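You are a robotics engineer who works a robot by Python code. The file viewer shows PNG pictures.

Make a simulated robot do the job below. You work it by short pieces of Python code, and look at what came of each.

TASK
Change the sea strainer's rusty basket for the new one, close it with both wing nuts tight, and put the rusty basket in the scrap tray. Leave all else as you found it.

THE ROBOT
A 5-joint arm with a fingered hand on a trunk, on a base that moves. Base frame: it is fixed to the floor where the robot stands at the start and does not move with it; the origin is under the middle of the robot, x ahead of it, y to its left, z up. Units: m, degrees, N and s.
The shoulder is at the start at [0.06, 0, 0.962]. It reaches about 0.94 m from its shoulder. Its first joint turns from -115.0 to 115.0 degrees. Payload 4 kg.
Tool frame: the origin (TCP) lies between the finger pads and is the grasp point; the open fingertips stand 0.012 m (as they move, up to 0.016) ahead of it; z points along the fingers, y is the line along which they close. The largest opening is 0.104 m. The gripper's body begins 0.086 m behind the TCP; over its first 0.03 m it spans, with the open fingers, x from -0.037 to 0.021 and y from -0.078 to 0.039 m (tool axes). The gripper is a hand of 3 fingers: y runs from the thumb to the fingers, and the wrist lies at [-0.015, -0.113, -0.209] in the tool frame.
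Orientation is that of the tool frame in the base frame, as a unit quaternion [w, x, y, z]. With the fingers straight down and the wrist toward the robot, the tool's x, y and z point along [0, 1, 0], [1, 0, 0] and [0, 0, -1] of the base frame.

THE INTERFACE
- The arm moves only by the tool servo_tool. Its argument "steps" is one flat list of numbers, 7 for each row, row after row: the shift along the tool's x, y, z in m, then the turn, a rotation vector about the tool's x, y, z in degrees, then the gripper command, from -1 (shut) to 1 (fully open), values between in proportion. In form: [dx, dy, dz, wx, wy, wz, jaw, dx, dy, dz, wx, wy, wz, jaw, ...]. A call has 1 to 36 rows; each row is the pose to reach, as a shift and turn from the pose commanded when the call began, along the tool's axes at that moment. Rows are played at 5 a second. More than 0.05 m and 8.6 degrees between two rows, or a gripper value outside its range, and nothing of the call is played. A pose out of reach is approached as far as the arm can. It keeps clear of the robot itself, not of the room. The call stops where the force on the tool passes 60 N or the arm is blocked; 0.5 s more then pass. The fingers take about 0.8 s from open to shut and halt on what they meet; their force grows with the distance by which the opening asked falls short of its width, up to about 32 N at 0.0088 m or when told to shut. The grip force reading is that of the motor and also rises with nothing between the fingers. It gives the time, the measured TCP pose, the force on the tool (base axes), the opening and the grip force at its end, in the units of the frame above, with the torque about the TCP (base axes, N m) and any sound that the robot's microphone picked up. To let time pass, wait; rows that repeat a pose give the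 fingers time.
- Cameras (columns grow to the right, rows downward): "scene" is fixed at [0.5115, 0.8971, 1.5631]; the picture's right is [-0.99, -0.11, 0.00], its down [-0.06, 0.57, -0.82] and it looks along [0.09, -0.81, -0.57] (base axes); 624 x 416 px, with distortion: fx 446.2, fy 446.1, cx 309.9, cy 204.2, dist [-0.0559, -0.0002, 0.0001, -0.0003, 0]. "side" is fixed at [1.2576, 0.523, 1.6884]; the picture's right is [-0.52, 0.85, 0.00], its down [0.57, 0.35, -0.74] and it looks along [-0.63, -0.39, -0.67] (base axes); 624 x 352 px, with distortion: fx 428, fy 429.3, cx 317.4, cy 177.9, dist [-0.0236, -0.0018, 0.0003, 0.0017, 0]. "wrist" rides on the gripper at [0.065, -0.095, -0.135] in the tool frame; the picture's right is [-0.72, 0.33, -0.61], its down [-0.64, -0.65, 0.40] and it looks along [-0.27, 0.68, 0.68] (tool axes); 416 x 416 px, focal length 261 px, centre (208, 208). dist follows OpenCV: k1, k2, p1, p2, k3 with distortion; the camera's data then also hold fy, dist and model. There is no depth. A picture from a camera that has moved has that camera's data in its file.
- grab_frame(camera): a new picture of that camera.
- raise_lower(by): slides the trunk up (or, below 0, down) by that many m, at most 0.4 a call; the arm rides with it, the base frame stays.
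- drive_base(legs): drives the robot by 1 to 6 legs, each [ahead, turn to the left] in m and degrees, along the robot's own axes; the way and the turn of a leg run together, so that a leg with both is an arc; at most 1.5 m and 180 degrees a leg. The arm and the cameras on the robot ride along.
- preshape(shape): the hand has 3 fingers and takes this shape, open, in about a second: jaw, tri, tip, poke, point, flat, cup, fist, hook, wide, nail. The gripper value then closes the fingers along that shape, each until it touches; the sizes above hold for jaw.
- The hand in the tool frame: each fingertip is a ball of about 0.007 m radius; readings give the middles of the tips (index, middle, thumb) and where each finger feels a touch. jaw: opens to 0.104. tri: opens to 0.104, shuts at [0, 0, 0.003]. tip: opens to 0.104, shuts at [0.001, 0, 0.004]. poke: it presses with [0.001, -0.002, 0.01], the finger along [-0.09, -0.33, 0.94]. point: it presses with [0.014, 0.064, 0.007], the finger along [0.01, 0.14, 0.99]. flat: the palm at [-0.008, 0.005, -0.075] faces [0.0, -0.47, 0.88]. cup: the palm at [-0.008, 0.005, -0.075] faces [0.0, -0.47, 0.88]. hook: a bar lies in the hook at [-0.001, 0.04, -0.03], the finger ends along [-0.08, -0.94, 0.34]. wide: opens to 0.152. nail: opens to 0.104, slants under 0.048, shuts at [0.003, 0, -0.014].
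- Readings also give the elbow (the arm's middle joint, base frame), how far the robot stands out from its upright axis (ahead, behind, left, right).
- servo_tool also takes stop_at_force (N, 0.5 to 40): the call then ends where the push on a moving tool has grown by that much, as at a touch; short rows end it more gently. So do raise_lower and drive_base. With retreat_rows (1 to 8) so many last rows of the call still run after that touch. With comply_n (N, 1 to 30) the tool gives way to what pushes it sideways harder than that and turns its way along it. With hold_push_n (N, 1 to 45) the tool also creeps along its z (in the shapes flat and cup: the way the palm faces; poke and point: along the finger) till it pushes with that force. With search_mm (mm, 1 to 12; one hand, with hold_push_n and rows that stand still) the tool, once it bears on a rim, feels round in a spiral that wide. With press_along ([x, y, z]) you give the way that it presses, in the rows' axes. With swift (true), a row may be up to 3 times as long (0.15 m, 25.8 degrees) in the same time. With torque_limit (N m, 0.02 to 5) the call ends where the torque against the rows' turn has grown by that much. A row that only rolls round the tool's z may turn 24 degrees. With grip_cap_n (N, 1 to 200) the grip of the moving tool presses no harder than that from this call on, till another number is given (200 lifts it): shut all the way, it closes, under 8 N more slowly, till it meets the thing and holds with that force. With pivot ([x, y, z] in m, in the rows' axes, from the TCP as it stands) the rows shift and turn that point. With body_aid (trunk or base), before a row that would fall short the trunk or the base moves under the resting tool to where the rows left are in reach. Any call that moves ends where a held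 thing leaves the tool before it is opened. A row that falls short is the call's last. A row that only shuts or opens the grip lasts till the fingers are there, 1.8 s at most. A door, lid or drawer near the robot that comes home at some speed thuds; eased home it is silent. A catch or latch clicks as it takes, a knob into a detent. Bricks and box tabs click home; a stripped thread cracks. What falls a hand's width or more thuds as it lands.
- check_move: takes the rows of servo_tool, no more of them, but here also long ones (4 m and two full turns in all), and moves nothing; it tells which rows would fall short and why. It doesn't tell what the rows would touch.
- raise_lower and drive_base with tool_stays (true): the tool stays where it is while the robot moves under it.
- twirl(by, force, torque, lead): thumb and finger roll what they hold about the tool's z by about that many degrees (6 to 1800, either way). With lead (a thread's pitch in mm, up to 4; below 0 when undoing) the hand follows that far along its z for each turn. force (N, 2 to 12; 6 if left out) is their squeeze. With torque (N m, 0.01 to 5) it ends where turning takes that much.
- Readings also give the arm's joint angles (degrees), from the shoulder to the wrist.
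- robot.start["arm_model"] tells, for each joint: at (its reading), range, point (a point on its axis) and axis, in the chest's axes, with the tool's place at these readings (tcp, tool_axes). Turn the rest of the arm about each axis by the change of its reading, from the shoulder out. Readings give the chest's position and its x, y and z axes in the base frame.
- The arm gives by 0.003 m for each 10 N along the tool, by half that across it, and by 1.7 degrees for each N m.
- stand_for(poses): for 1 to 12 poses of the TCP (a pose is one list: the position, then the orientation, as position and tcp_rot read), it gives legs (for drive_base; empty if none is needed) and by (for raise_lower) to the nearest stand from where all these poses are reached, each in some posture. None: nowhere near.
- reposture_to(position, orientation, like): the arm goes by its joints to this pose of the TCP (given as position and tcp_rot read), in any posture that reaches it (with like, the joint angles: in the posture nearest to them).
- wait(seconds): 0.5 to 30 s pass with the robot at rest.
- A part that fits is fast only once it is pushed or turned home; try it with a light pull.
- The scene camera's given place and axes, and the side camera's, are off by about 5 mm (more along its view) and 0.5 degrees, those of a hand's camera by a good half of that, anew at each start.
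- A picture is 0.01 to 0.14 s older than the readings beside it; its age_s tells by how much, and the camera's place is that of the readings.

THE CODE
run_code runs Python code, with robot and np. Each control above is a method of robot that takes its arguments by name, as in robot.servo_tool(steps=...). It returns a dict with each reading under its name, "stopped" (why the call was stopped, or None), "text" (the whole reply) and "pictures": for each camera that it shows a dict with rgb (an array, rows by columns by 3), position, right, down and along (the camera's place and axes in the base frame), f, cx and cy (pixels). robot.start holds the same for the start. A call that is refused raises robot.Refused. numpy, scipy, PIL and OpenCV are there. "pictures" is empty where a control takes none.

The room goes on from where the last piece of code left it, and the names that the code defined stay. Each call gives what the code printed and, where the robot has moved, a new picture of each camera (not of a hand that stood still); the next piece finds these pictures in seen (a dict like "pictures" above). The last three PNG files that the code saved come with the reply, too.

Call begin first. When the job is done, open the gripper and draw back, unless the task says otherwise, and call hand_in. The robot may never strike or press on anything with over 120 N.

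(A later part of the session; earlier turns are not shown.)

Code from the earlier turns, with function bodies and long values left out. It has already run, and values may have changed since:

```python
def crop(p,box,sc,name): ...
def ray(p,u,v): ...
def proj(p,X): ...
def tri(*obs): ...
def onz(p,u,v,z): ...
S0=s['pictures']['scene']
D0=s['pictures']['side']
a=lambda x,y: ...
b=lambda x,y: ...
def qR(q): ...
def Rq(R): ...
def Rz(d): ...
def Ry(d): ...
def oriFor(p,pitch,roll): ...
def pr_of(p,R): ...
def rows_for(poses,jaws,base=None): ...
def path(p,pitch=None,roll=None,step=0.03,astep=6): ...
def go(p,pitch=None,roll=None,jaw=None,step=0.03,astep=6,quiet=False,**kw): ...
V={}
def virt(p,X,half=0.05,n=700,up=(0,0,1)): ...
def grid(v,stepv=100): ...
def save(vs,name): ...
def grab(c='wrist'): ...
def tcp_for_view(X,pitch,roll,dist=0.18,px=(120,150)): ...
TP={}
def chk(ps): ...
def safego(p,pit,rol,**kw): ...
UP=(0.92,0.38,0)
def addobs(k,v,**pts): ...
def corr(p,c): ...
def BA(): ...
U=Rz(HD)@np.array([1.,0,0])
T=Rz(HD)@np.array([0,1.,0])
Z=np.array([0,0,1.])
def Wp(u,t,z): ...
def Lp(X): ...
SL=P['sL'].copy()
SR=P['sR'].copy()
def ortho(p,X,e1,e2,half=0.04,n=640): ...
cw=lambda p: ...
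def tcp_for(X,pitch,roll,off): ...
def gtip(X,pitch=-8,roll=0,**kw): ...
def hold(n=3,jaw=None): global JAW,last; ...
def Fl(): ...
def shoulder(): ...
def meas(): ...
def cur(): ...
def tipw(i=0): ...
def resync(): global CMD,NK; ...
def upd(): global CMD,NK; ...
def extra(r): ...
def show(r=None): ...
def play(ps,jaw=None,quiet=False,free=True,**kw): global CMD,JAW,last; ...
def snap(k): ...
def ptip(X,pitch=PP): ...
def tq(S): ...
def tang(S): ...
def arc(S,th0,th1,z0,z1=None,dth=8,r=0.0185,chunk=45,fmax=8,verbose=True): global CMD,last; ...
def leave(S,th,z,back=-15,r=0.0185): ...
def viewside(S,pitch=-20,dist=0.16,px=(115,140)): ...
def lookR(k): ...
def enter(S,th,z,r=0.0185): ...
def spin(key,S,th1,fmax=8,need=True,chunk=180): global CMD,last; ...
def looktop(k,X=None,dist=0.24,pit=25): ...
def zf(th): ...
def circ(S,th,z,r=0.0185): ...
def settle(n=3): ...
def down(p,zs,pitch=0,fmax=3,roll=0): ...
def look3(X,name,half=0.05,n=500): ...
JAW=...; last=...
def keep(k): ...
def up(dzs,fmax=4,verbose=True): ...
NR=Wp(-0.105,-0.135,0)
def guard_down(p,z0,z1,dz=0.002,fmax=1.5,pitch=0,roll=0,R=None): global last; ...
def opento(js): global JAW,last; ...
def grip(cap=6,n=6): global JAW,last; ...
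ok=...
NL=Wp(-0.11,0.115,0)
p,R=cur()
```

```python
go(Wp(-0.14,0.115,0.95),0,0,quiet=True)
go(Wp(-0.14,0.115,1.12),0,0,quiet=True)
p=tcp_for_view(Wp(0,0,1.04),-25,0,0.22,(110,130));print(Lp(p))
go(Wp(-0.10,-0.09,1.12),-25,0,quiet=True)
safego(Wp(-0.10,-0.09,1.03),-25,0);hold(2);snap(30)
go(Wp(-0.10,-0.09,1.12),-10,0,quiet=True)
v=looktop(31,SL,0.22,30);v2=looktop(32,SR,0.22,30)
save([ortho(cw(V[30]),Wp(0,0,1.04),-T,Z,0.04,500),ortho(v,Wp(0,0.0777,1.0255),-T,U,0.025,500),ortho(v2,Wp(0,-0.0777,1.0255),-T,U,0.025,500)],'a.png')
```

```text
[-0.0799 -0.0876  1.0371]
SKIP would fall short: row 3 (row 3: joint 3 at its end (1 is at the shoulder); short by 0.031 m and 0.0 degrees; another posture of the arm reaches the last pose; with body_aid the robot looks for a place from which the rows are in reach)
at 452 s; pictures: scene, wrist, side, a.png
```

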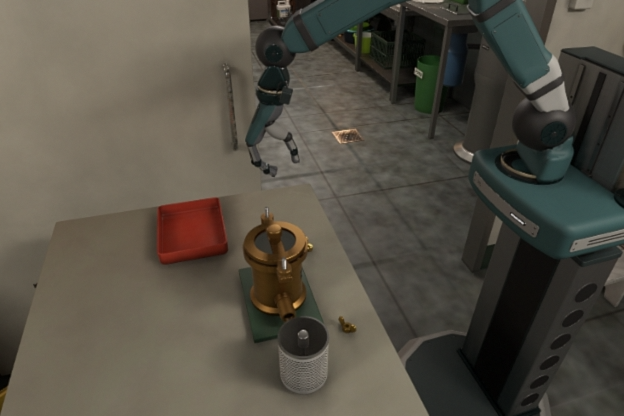

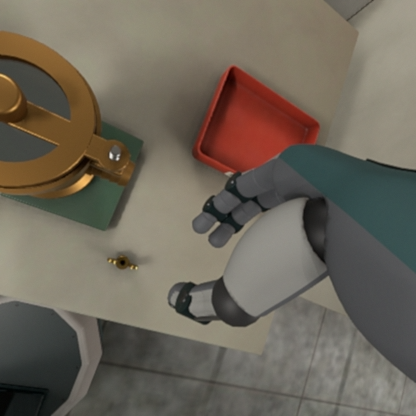

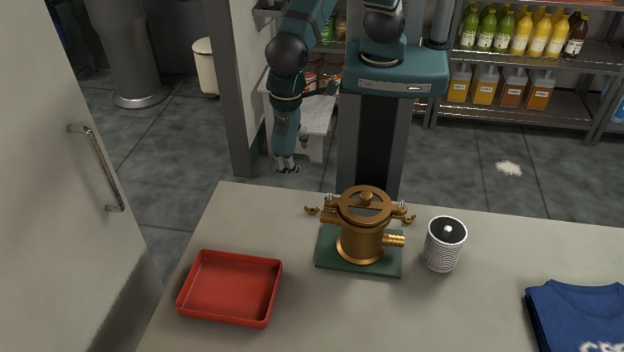

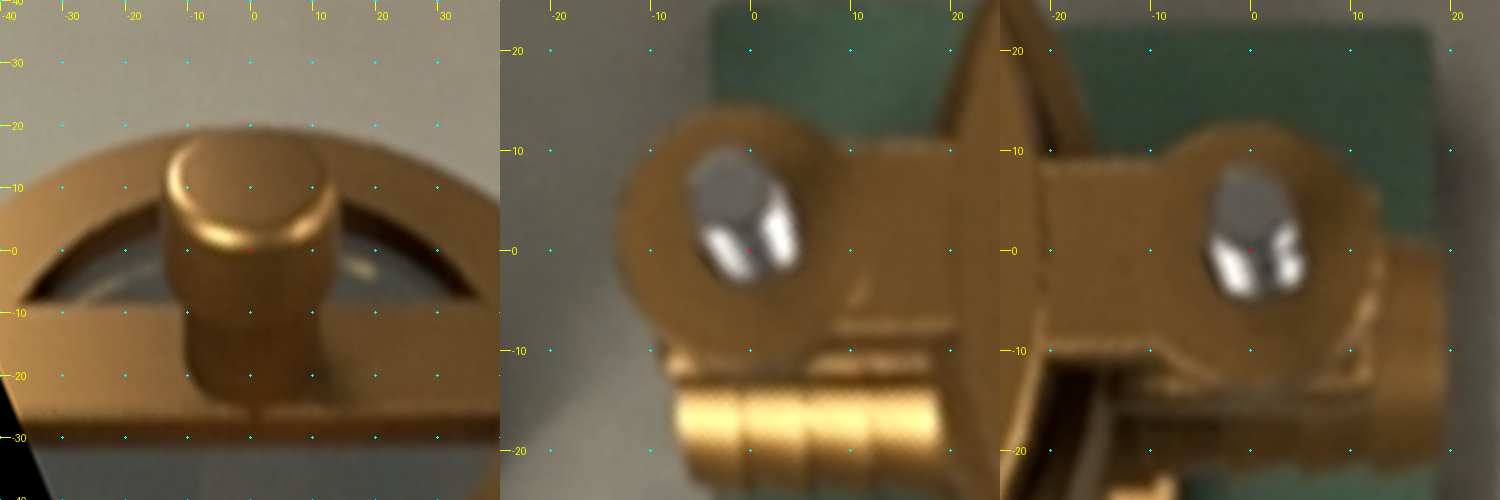

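```python
go(Wp(0,0,1.11),0,0,jaw=-0.1,quiet=True);settle(5)
ok=down(Wp(0,0,0),[1.075,1.06,1.05,1.043,1.0385]);show()
if ok:
    grip(cap=8);grip(cap=18,n=3);keep('lid_on')
    look3(Wp(0,0,1.04),'a.png')
    ok=up([0.002,0.004,0.007],fmax=12);print(last['torque'],last['fingertips'],last.get('touch'))
    look3(Wp(0,0,1.04),'b.png',0.11)
```

```text
t 462.0 pos [0.0006 0.0011 1.038 ] cmd [0.0001 0.0002 1.0384] pr [-0.2 -0.1] F [ 0.12 -0.06 -0.11] M [0.01, -0.01, 0.0] w 0.0464 gf 0.1  
t 465.7 pos [-0.0002 -0.0002  1.0378] cmd [0.0001 0.0002 1.0384] pr [-0.2 -0.2] F [ 0.15 -0.47  0.  ] M [-0.01, 0.0, 0.02] w 0.0167 gf 7.7  ['touch: [[0.0057, 0.0117, 0.0002], [-0.0064, 0.0114, -0.0004], [0.001, -0.0146, -0.0013]]']
[[0.0091, 0.0139, 0.0034], [-0.0081, 0.0137, 0.0041], [-0.0001, -0.0194, 0.0035]]
t 468.7 pos [-0.0002 -0.0005  1.0379] cmd [0.0001 0.0002 1.0384] pr [-0.3 -0.2] F [-0.46 -1.6  -1.38] M [-0.01, -0.04, 0.0] w 0.0148 gf 16.2  ['touch: [[0.0079, 0.0113, 0.0001], [-0.0052, 0.0089, 0.004], [0.0016, -0.014, -0.002]]']
[[0.0103, 0.0127, 0.0042], [-0.0091, 0.0105, 0.0031], [-0.0006, -0.0178, 0.0023]]
0.002 [-0.001   0.0003  1.0382] [ 0.65 -1.33 -1.84] 0.0147  
0.004 [0.001  0.0006 1.0409] [ 0.2  -0.57 -5.31] 0.014  
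0.007 [-0.0002 -0.0004  1.0446] [ 0.12 -1.45 -6.69] 0.0139  
[-0.05, 0.03, 0.02] [[0.0094, 0.0144, 0.0041], [-0.0091, 0.0105, 0.0031], [-0.0002, -0.016, 0.0027]] [[0.0071, 0.0115, 0.0007], [-0.0063, 0.0093, 0.0043], [0.0008, -0.0135, -0.0026]]
at 471 s; pictures: scene, wrist, side, a.png, b.png
```

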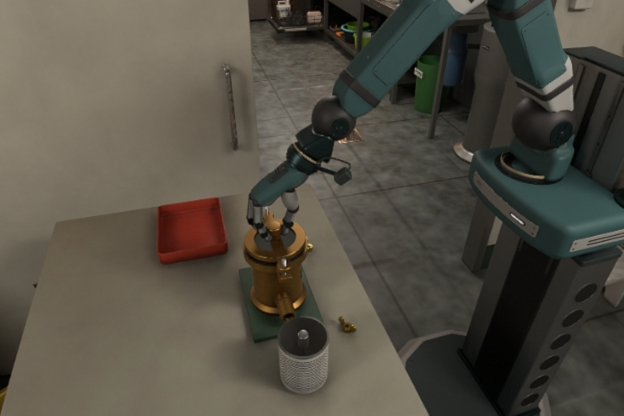

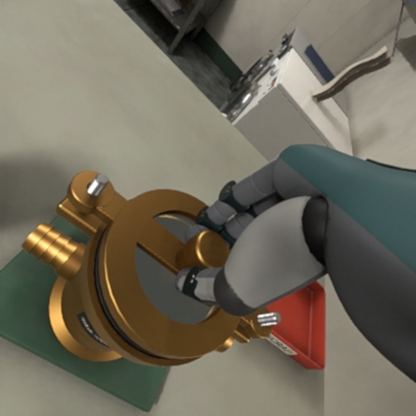

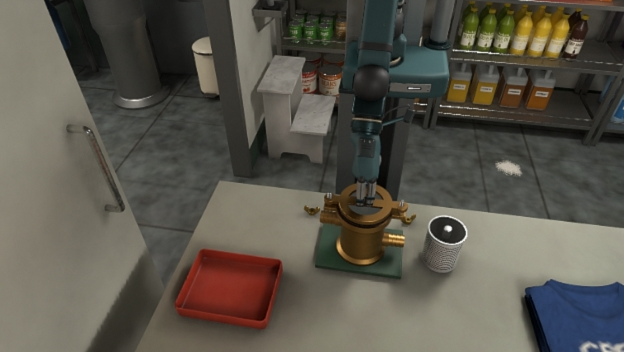

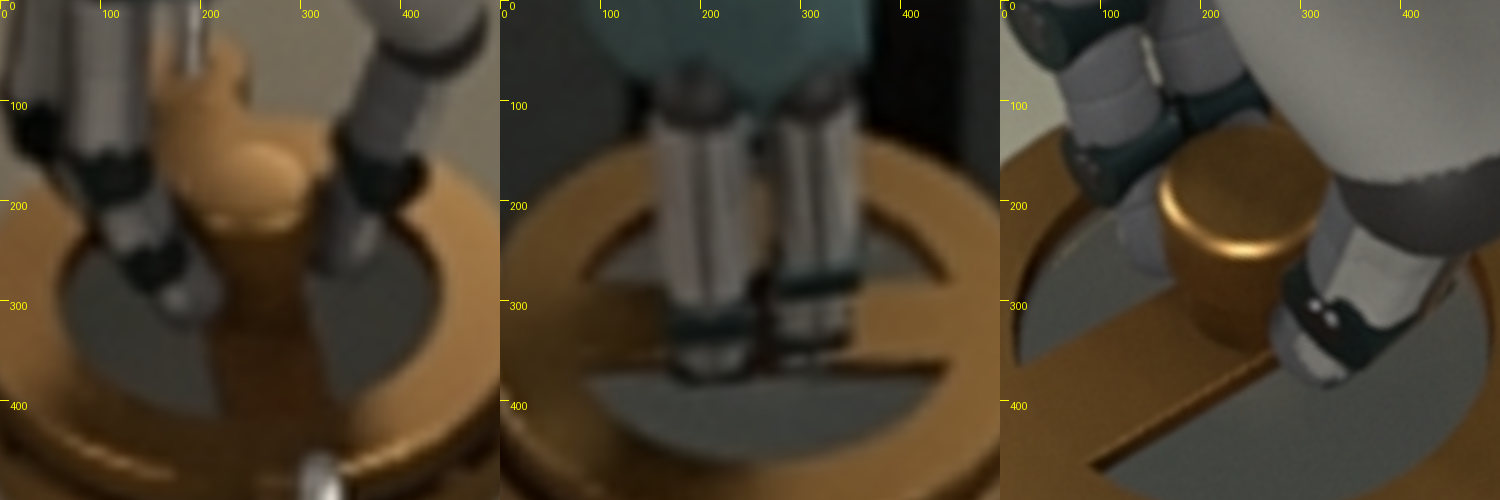

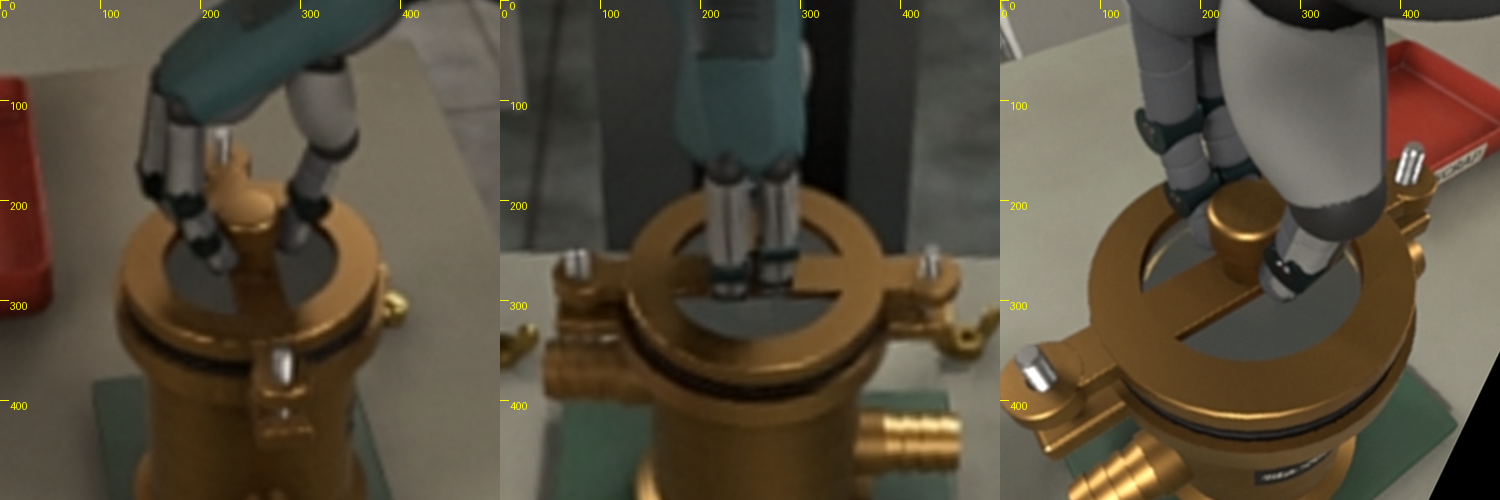

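```python
p,R=cur();play([(p-T*0.0006,R)]*2,free=False,quiet=True)
ok=up([0.003,0.007,0.011,0.015,0.019,0.023,0.027,0.033],fmax=11);print(ok,last['torque'],last['fingertips'],last.get('touch'));keep('lid_up')
look3(Wp(0,0,1.05),'b.png',0.11)
```

```text
t 471.7 pos [ 0.0002 -0.0004  1.0451] cmd [ 0.0001 -0.0004  1.0454] pr [-0.2 -0.2] F [-0.97 -0.24 -6.5 ] M [0.0, 0.04, 0.02] w 0.0139 gf 18.2  ['touch: [[0.0068, 0.0116, -0.0001], [-0.0066, 0.0103, 0.003], [0.0013, -0.0136, -0.0022]]']
0.003 [0.0003 0.0014 1.0475] [-0.55 -0.34 -6.57] 0.0139  
0.007 [-0.0002  0.0016  1.0506] [ 0.08 -1.3  -6.75] 0.0138  
0.011 [-0.0005 -0.0001  1.0551] [ 1.34 -1.19 -6.95] 0.0137  
0.015 [-0.0014 -0.      1.0601] [ 1.51 -1.66 -7.04] 0.0137  
0.019 [-0.0002 -0.      1.0634] [ 0.39 -1.47 -7.49] 0.0142  
0.023 [-0.0009  0.0001  1.0671] [ 0.32 -1.53 -6.5 ] 0.0144  
0.027 [-0.0017  0.0002  1.072 ] [ 0.15 -0.03 -6.32] 0.0145  
0.033 [-0.001  -0.0015  1.0783] [ 0.09 -0.1  -6.61] 0.0145  
True [-0.01, -0.03, -0.02] [[0.0077, 0.0128, 0.0044], [-0.0091, 0.0105, 0.0031], [0.0013, -0.0175, 0.002]] [[0.0074, 0.0103, 0.0005], [-0.0063, 0.0092, 0.0026], [0.0011, -0.0143, -0.0032]]
at 479 s; pictures: scene, wrist, side, b.png
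```

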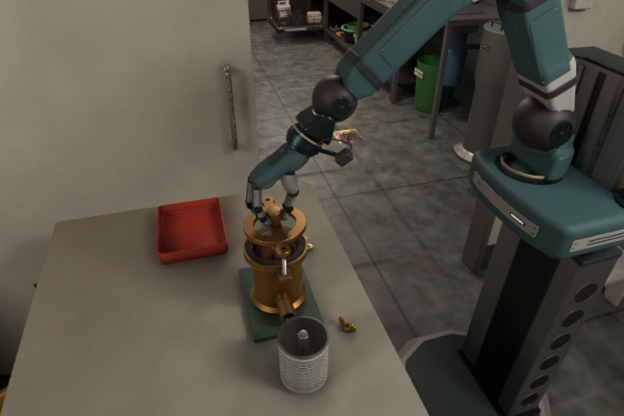

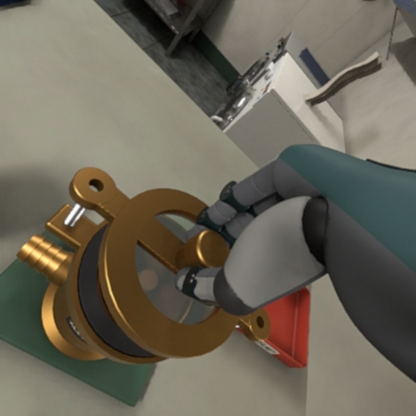

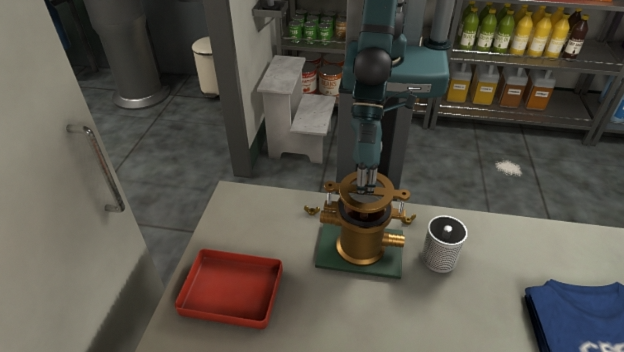

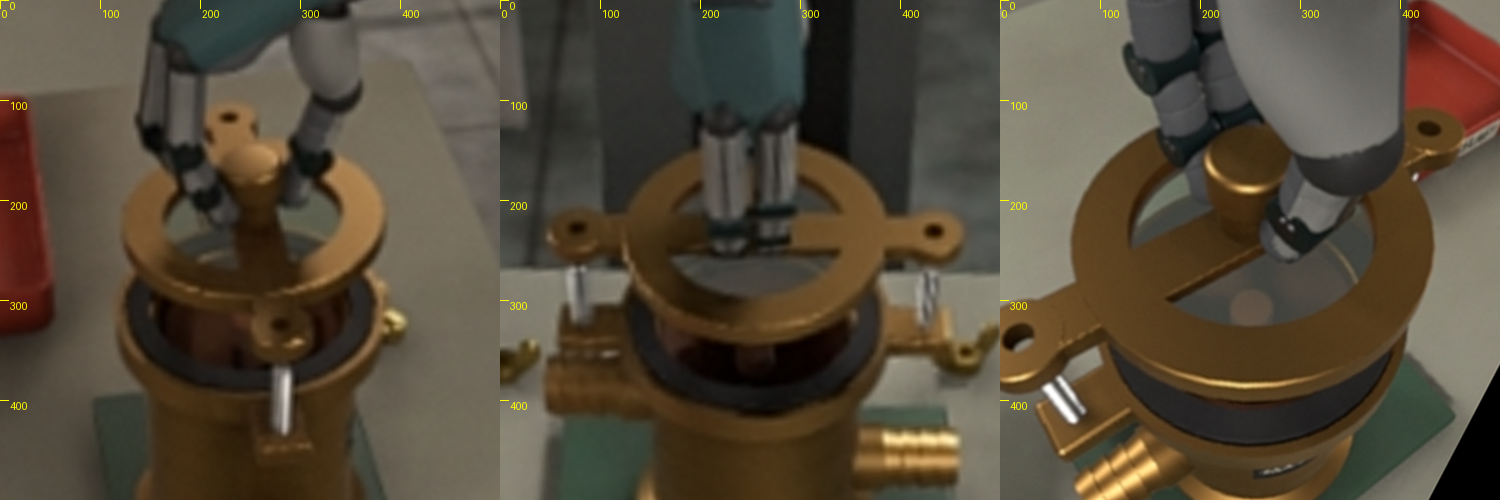

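```python
LOAD=6.4
LP=Wp(-0.04,-0.265,0)
go(Wp(0,0,1.10),0,0,step=0.008,quiet=True)
go([LP[0],LP[1],1.10],0,0,step=0.014,astep=2)
go([LP[0],LP[1],0.91],0,0,step=0.015);keep('lid_mid')
go([LP[0],LP[1],0.896],0,0,step=0.007,quiet=True)
zc=guard_down(LP,0.893,0.875,dz=0.0015,fmax=5.5);keep('lid_down')
look3(cur()[0],'a.png',0.11)
```

```text
t 480.4 pos [-0.0006  0.0004  1.0988] cmd [-0.0001  0.0001  1.0998] pr [-0.2 -0.1] F [-0.66 -0.27 -6.9 ] M [-0.01, -0.04, -0.01] w 0.0144 gf 17.8  ['touch: [[0.007, 0.0112, -0.0006], [-0.0057, 0.009, 0.0025], [0.0014, -0.0139, -0.0033]]']
t 484.8 pos [-0.0409 -0.2652  1.0996] cmd [-0.0401 -0.265   1.0999] pr [0.2 0.2] F [-0.12 -0.28 -7.  ] M [0.02, 0.01, -0.02] w 0.0139 gf 18.2  ['touch: [[0.0071, 0.0122, -0.0005], [-0.0056, 0.009, 0.004], [0.0007, -0.0141, -0.003]]']
t 487.8 pos [-0.0415 -0.2635  0.9097] cmd [-0.0402 -0.2648  0.91  ] pr [0.2 0.2] F [ 0.32 -0.79 -7.3 ] M [-0.02, 0.03, -0.01] w 0.0139 gf 17.9  ['touch: [[0.0071, 0.0108, 0.0007], [-0.0063, 0.009, 0.0017], [0.0007, -0.0124, -0.003]]']
t 488.7 pos [-0.0409 -0.264   0.8964] cmd [-0.0401 -0.2649  0.8961] pr [0.2 0.1] F [-0.55  0.23 -6.4 ] M [-0.03, 0.02, -0.02] w 0.0137 gf 17.9  ['touch: [[0.0067, 0.011, 0.0001], [-0.0067, 0.0096, 0.0022], [0.0014, -0.0132, -0.002]]']
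contact z 0.8795 [-0.0411 -0.2642  0.882 ] [-0.16  1.68 -0.78]
at 496 s; pictures: scene, wrist, side, a.png
```

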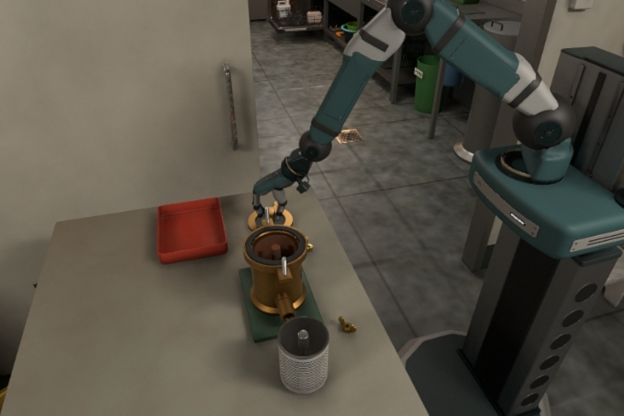

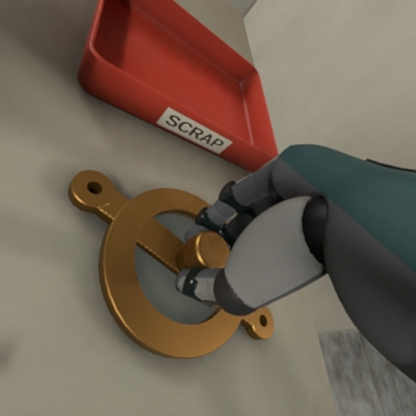

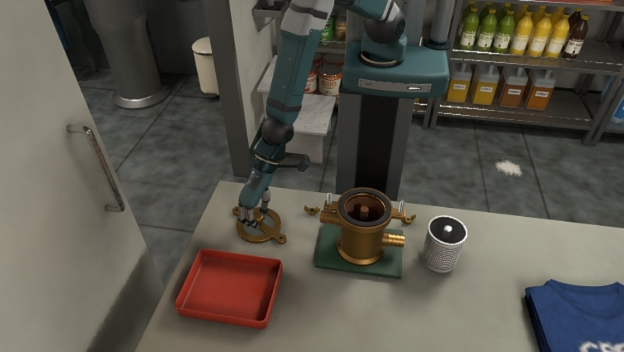

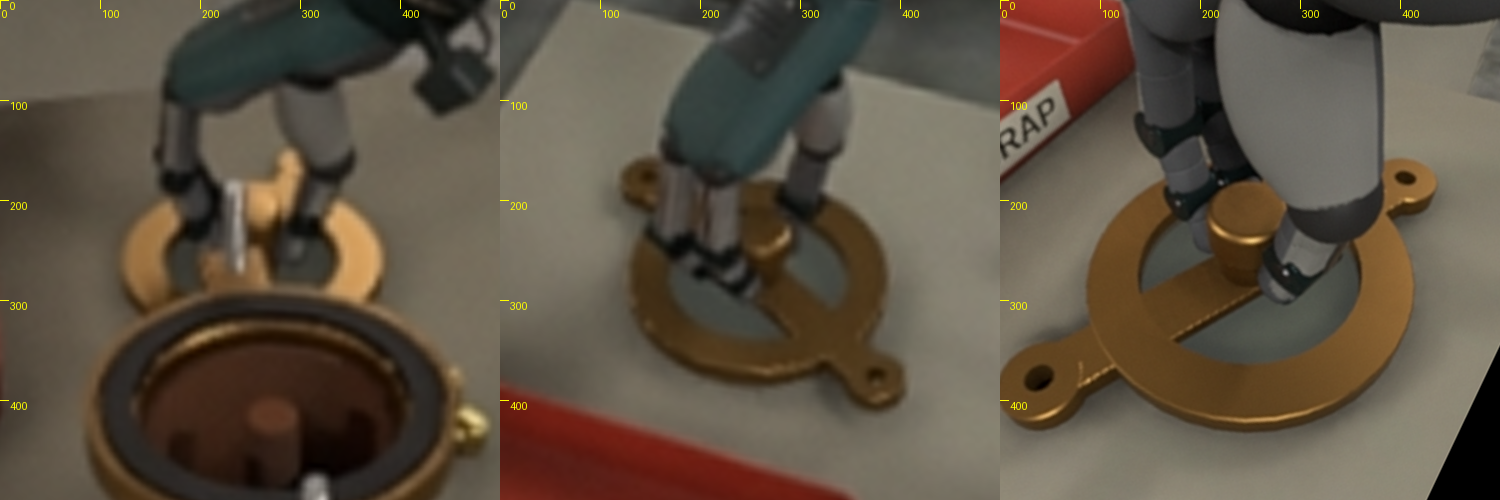

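```python
LOAD=0
opento([-0.7,-0.6,-0.5,-0.4,-0.3,-0.2,-0.1,-0.1]);show();keep('lid_rel')
go([LP[0],LP[1],0.94],0,0,step=0.01,quiet=True)
go([LP[0],LP[1],1.12],0,0,quiet=True)
NB=Wp(0,0.185,0.975)
v1=looktop(40,Wp(0,0,1.0),0.25,35)
v2=looktop(41,Wp(0,0,1.0),0.27,5)
v3=looktop(42,NB,0.27,35)
v4=looktop(43,NB,0.28,0)
save([virt(v1,Wp(0,0,1.0),0.07,700,up=UP),virt(v2,Wp(0,0,1.0),0.07,700,up=UP)],'a.png')
save([virt(v3,NB,0.07,700,up=UP),virt(v4,NB,0.07,700,up=UP)],'b.png')
print([Lp(TP[k][0]) for k in(40,41,42,43)])
```

```text
t 499.6 pos [-0.041  -0.2656  0.8823] cmd [-0.04   -0.265   0.8795] pr [-0.6 -0. ] F [-0.14  0.15 -0.5 ] M [0.0, -0.06, 0.03] w 0.0462 gf 0.1  
[array([-0.0488, -0.0837,  1.0811]), array([-0.0954, -0.0757,  1.0718]), array([-0.0202,  0.0869,  1.0755]), array([-0.0774,  0.0786,  1.0487])]
at 515 s; pictures: scene, wrist, side, a.png, b.png
```

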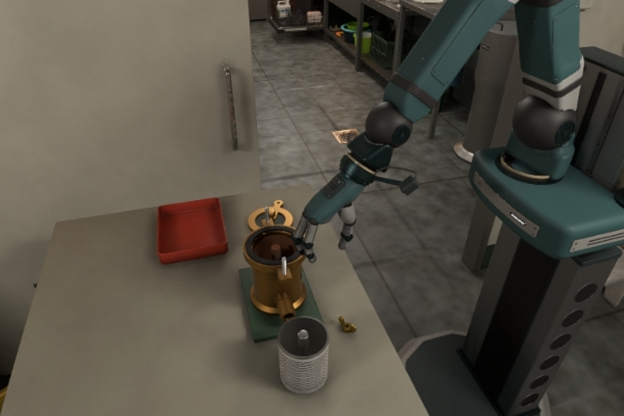

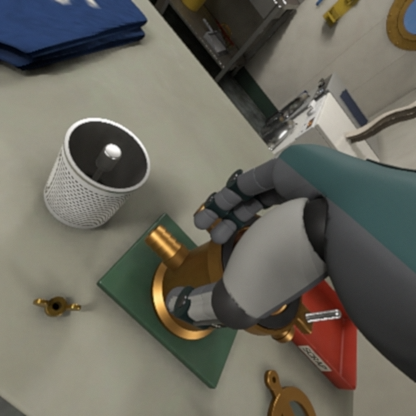

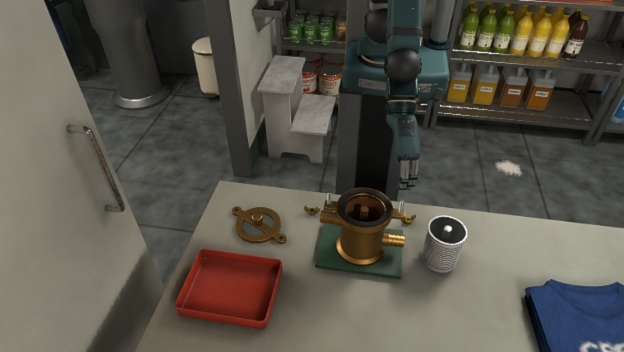

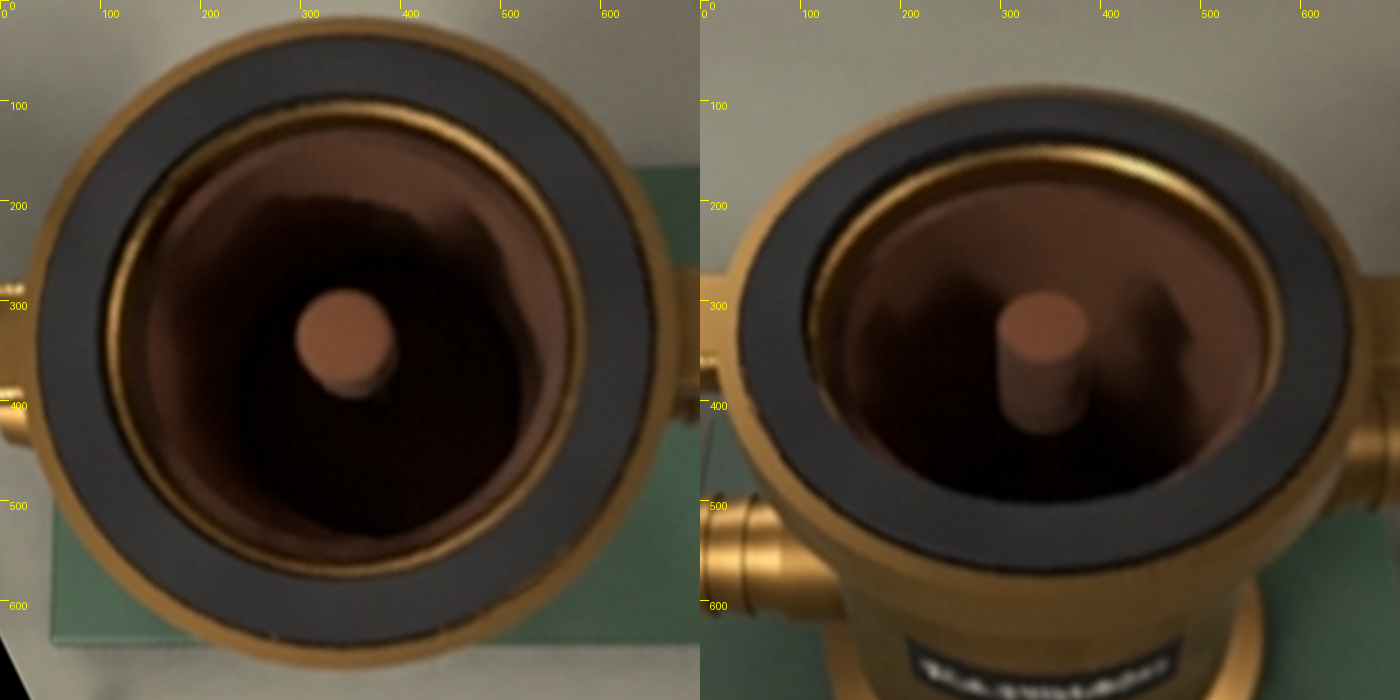

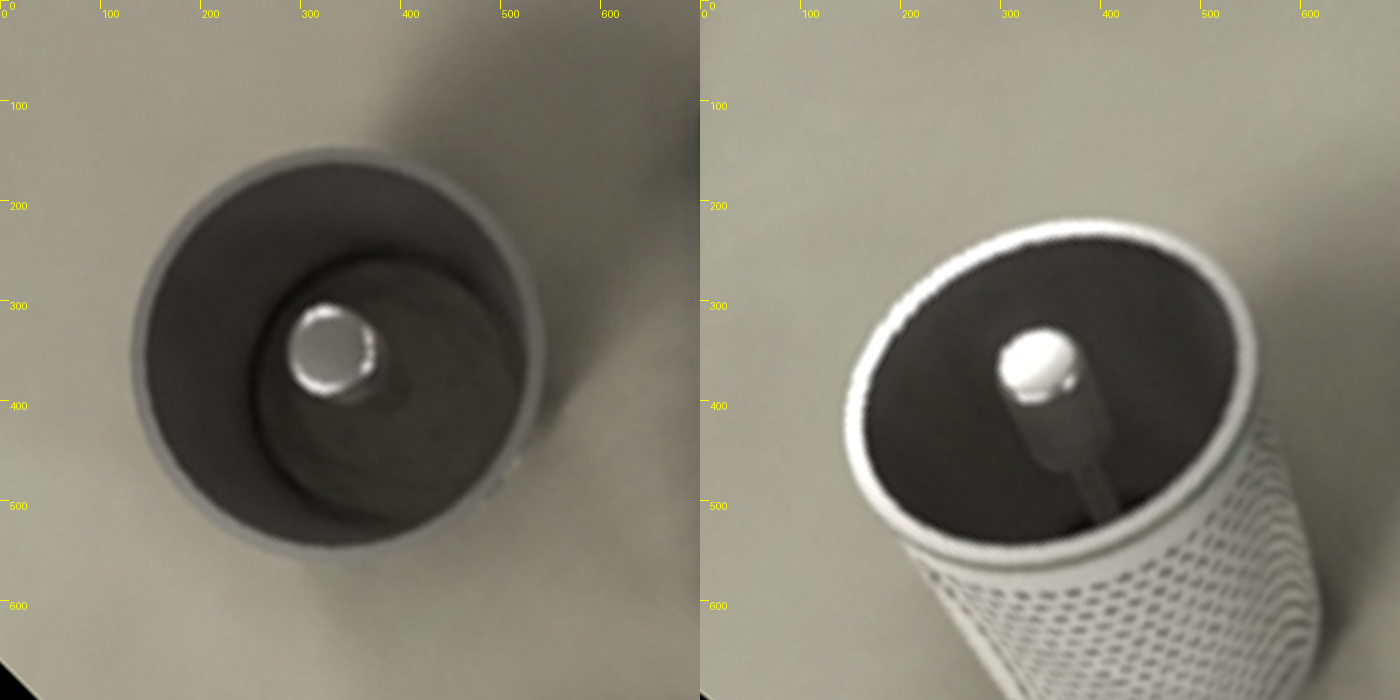

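```python
go(Wp(-0.08,0.078,1.12),0,0,quiet=True)
a1=virt(v1,Wp(0,0,1.0),0.07,700,up=UP);a2=virt(v2,Wp(0,0,1.0),0.07,700,up=UP)
b1=virt(v3,NB,0.07,700,up=UP);b2=virt(v4,NB,0.07,700,up=UP)
X,e=tri((a1,344,336),(a2,343,326));print('old knob top',Lp(X),e);OK_=X
X,e=tri((a1,346,338),(a2,344,325));print('gasket centre (rough)',Lp(X),e)
X,e=tri((b1,331,350),(b2,338,362));print('new knob top',Lp(X),e);NK_=X
save([ortho(v1,Wp(0,0,1.015),-T,U,0.07,700),ortho(v2,Wp(0,0,1.015),-T,U,0.07,700)],'a.png')
save([ortho(v3,[NK_[0],NK_[1],0.968],-T,U,0.05,500),ortho(v4,[NK_[0],NK_[1],0.968],-T,U,0.05,500),ortho(v4,[NK_[0],NK_[1],0.95],-T,Z,0.05,500)],'b.png')
```

```text
old knob top [0.0022 0.0011 1.0049] [0.0004, 0.0004]
gasket centre (rough) [0.0017 0.0008 1.0058] [0.0005, 0.0005]
new knob top [0.0005 0.1889 0.9713] [0.0004, 0.0004]
at 516 s; pictures: scene, wrist, side, a.png, b.png
```

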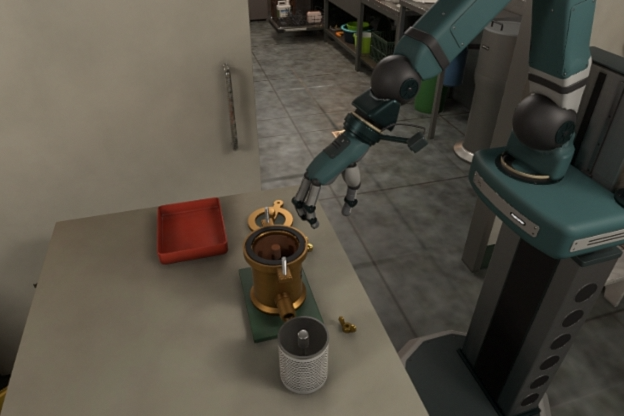

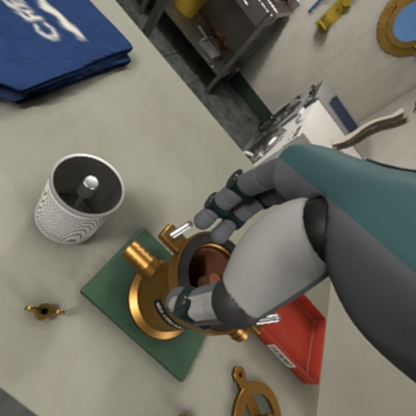

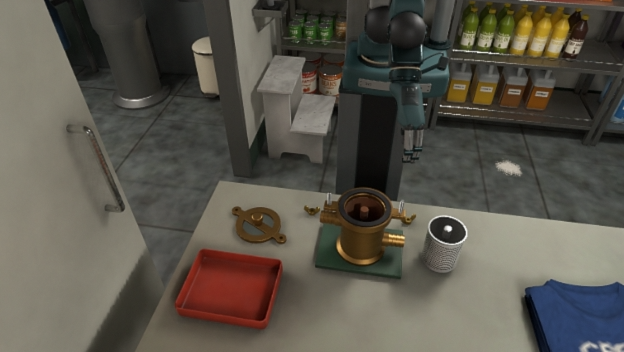

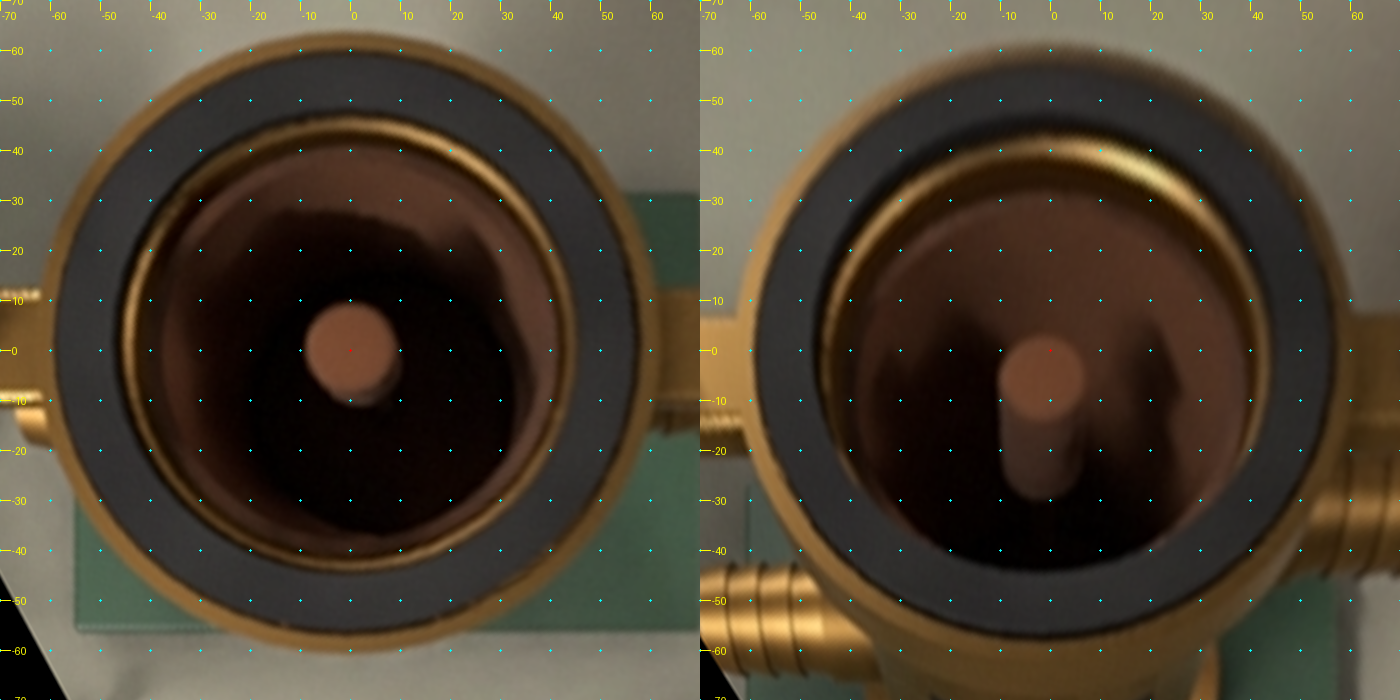

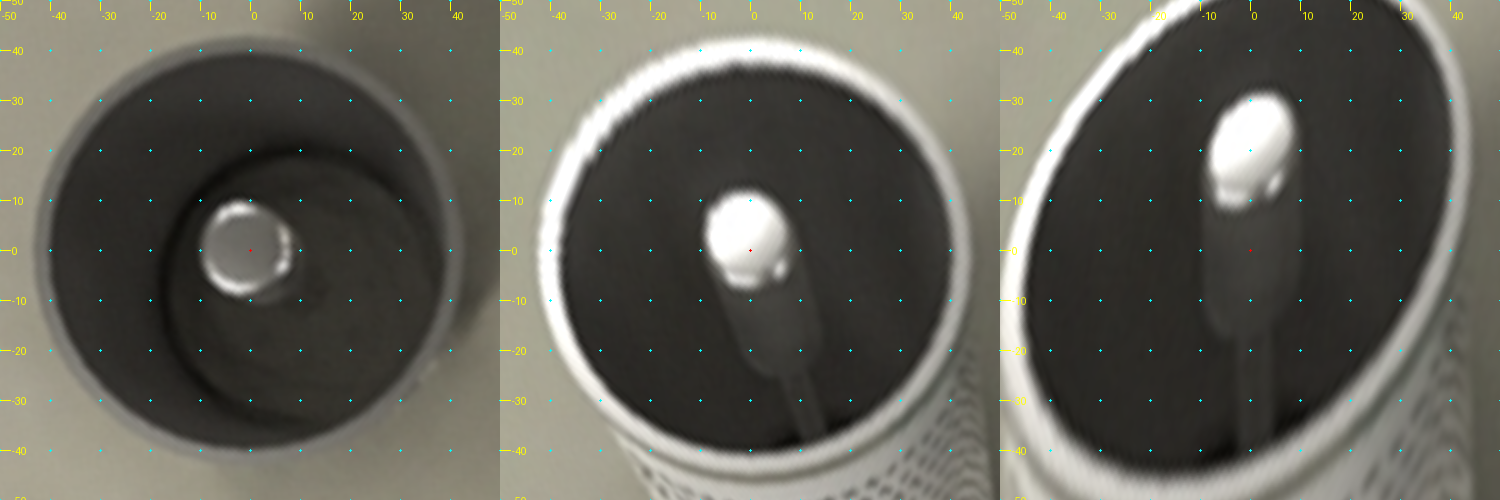

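```python
C0=Wp(0.0005,0.0005,0)
go([C0[0],C0[1],1.11],0,0,jaw=-0.5,quiet=True);go([C0[0],C0[1],1.06],0,0,quiet=True);settle(5)
ok=down(C0,[1.035,1.022,1.014,1.008,1.003,0.999],fmax=2);show()
look3(Wp(0,0,1.01),'a.png',0.07)
if ok:
    grip(cap=10);keep('old_on')
    ok=up([0.002,0.005,0.01,0.02],fmax=8);print(last['torque'],last['fingertips'],last.get('touch'))
    look3(Wp(0,0,1.02),'b.png',0.07)
```

```text
t 526.1 pos [0.0003 0.0002 1.0033] cmd [0.0005 0.0005 1.003 ] pr [-0.2  0. ] F [-0.7   0.48  0.91] M [0.02, -0.13, -0.02] w 0.025 gf 0.1  ['touch: [-, [-0.0107, 0.0439, -0.0095], -]']
t 527.0 pos [-0.0006  0.0007  1.001 ] cmd [0.0005 0.0005 0.999 ] pr [-0.4  0. ] F [-2.85  1.19  4.41] M [0.02, -0.2, 0.03] w 0.0245 gf 0.1  ['touch: [-, [-0.0088, 0.043, -0.0091], -]']
contact at 0.999 [-2.85  1.19  4.41]
t 527.0 pos [-0.0006  0.0007  1.001 ] cmd [0.0005 0.0005 0.999 ] pr [-0.4  0. ] F [-2.85  1.19  4.41] M [0.02, -0.2, 0.03] w 0.0245 gf 0.1  ['touch: [-, [-0.0088, 0.043, -0.0091], -]']
at 527 s; pictures: scene, wrist, side, a.png
```

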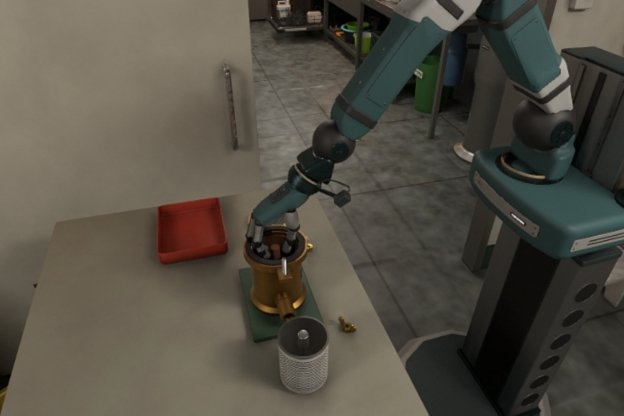

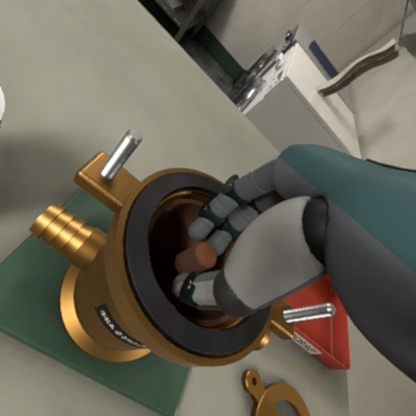

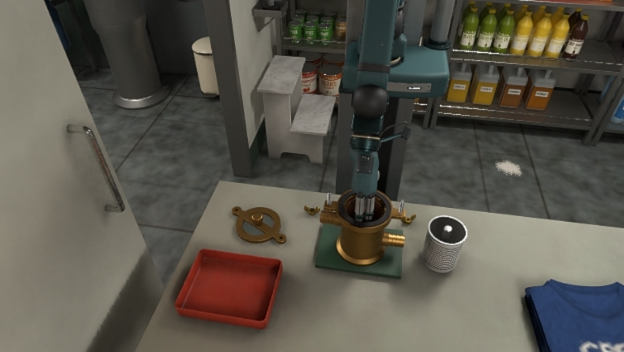

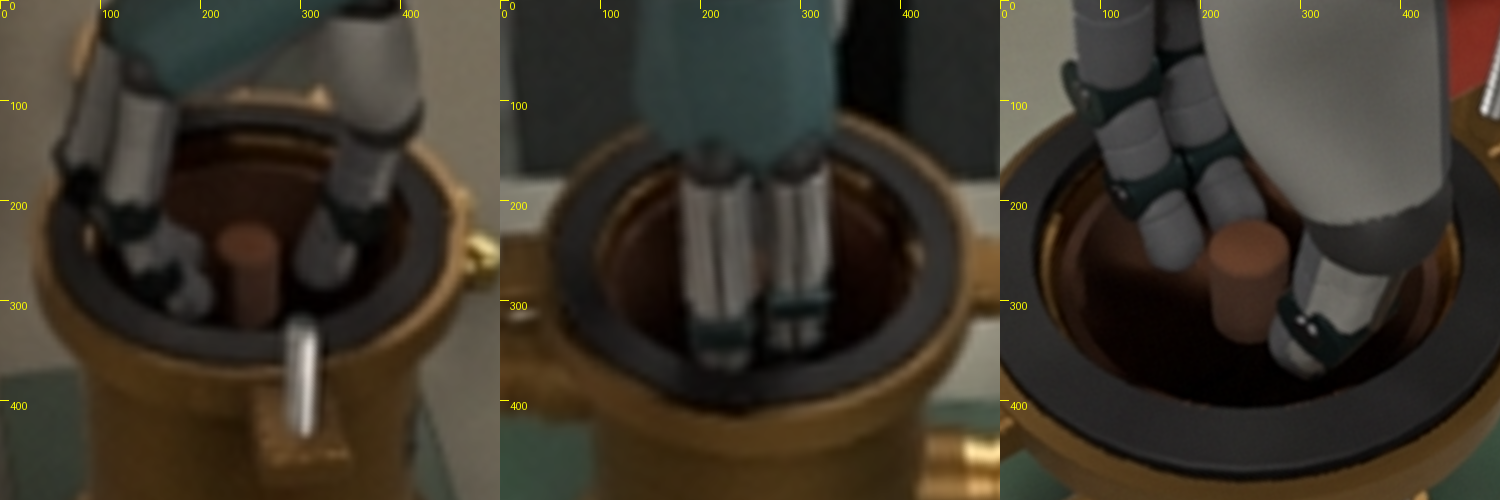

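```python
go([C0[0],C0[1],1.005],0,0,step=0.004,free=False)
hold(5,-0.66);show();print(last['fingertips'])
ok=down(C0,[1.002,0.9995],fmax=2);show()
if ok:
    grip(cap=10);keep('old_on')
    ok=up([0.002,0.005,0.01,0.02],fmax=8);print(last['torque'],last['fingertips'],last.get('touch'))
    look3(Wp(0,0,1.02),'b.png',0.07)
```

```text
t 527.9 pos [0.0003 0.0004 1.0042] cmd [0.0005 0.0005 1.005 ] pr [0.  0.1] F [-3.43  0.36  0.6 ] M [0.01, -0.01, -0.03] w 0.0255 gf 0.0  ['touch: [-, [-0.01, 0.0426, -0.0056], -]']
t 529.2 pos [-0.0006  0.0002  1.0037] cmd [0.0005 0.0005 1.005 ] pr [0.  0.1] F [-0.75  0.02  0.19] M [0.0, -0.02, -0.02] w 0.0178 gf 0.1  
[[0.0085, 0.0158, 0.0044], [-0.0092, 0.0156, 0.0041], [0.0005, -0.0172, 0.0035]]
t 530.6 pos [0.0003 0.0001 1.0001] cmd [0.0005 0.0004 0.9996] pr [0. 0.] F [-0.38 -0.15  0.01] M [-0.02, 0.0, 0.02] w 0.0178 gf 0.1  
t 533.3 pos [0.     0.0001 0.9999] cmd [0.0005 0.0004 0.9996] pr [0. 0.] F [-0.8  -0.41  0.1 ] M [0.01, 0.02, 0.02] w 0.0095 gf 9.9  ['touch: [[0.006, 0.0093, 0.0038], [-0.0057, 0.0081, 0.004], [0.0013, -0.0071, 0.0039]]']
[[0.009, 0.0127, 0.0035], [-0.0088, 0.0118, 0.004], [-0.0006, -0.0127, 0.003]]
0.002 [0.0002 0.0006 1.0009] [-1.14 -0.92 -1.38] 0.0091  
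0.005 [0.0002 0.0011 1.003 ] [-0.82 -0.02 -2.16] 0.0091  
0.01 [0.0007 0.0012 1.0088] [-0.34  0.39 -1.49] 0.0096  
0.02 [0.     0.0016 1.0184] [-0.49 -0.5  -1.4 ] 0.0096  
[0.0, -0.02, -0.01] [[0.009, 0.0127, 0.0035], [-0.0088, 0.0118, 0.004], [0.0003, -0.012, 0.0028]] [[0.0061, 0.0093, 0.0038], [-0.0065, 0.0073, 0.0039], [0.0, -0.0072, 0.0025]]
at 537 s; pictures: scene, wrist, side, b.png
```

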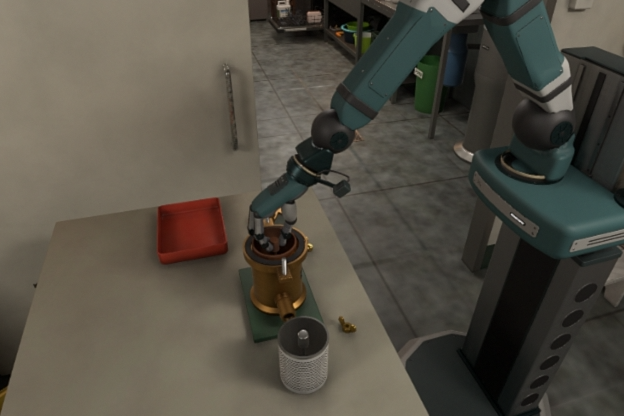

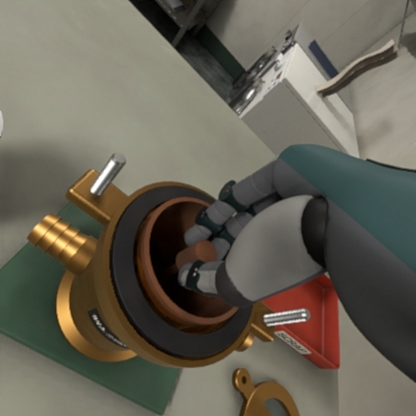

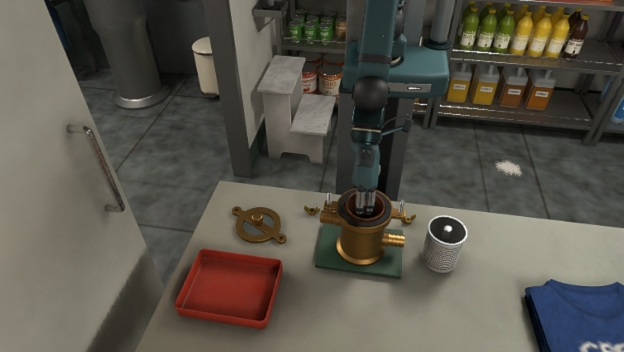

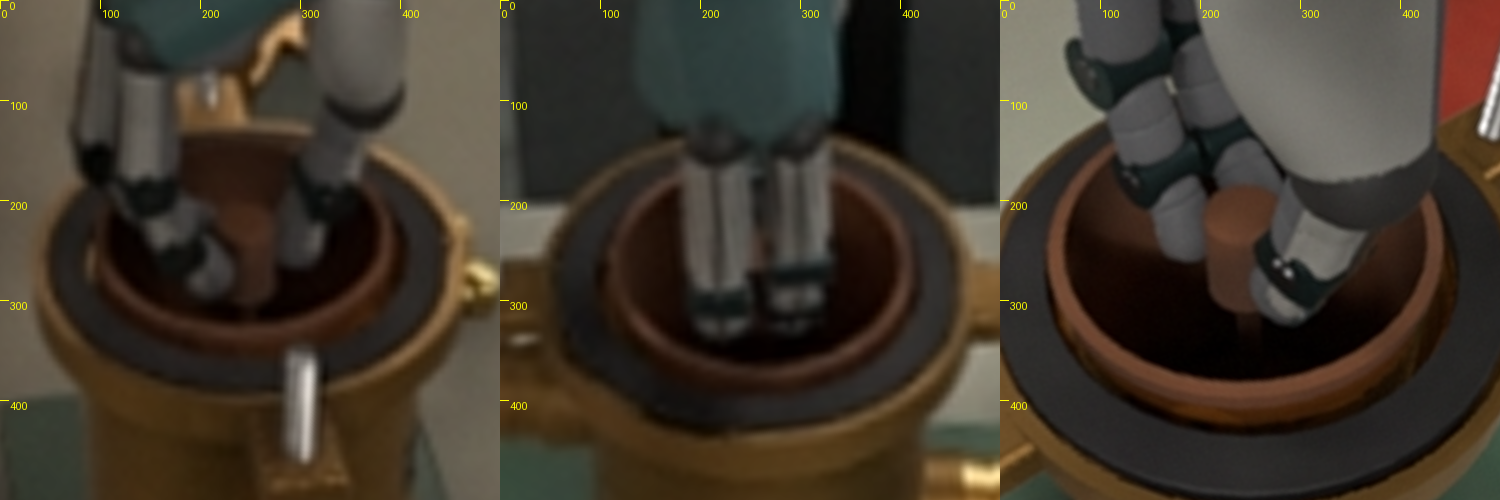

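```python
LOAD=1.5
ok=up([0.015,0.035,0.055,0.075,0.09,0.105],fmax=4);keep('old_up');look3(Wp(0,0,1.06),'a.png',0.1)
if ok:
    ok=up([0.05],fmax=4);look3(Wp(0,0,1.09),'b.png',0.11)
for k,c in dict(a=(S0,[(160,254),(157,206),(219,198),(227,246)]),b=(D0,[(265,322),(177,306),(200,250),(283,260)])).items():
    print([Lp(onz(c[0],u,v,0.897))[:2] for u,v in c[1]])
```

```text
0.015 [-0.0006  0.0019  1.0346] [-0.09  0.27 -1.69] 0.0096  
0.035 [-0.0002  0.001   1.0552] [-0.29  0.05 -1.54] 0.0096  
0.055 [0.0008 0.0024 1.074 ] [-0.28  0.12 -1.69] 0.0096  
0.075 [0.0015 0.0005 1.0951] [-0.33  0.05 -1.03] 0.0096  
0.09 [0.0016 0.0004 1.1093] [ 0.06  0.57 -1.25] 0.0093  
0.105 [0.0011 0.0006 1.1239] [-0.14  0.2  -1.72] 0.0093  
0.05 [-0.0002  0.0006  1.1734] [ 0.19 -0.3  -1.71] 0.0093  
[array([ 0.2331, -0.1887]), array([ 0.2372, -0.386 ]), array([ 0.0768, -0.3772]), array([ 0.0833, -0.1742])]
[array([ 0.2408, -0.1748]), array([ 0.2341, -0.3649]), array([ 0.0863, -0.3686]), array([ 0.0847, -0.1711])]
at 549 s; pictures: scene, wrist, side, a.png, b.png
```

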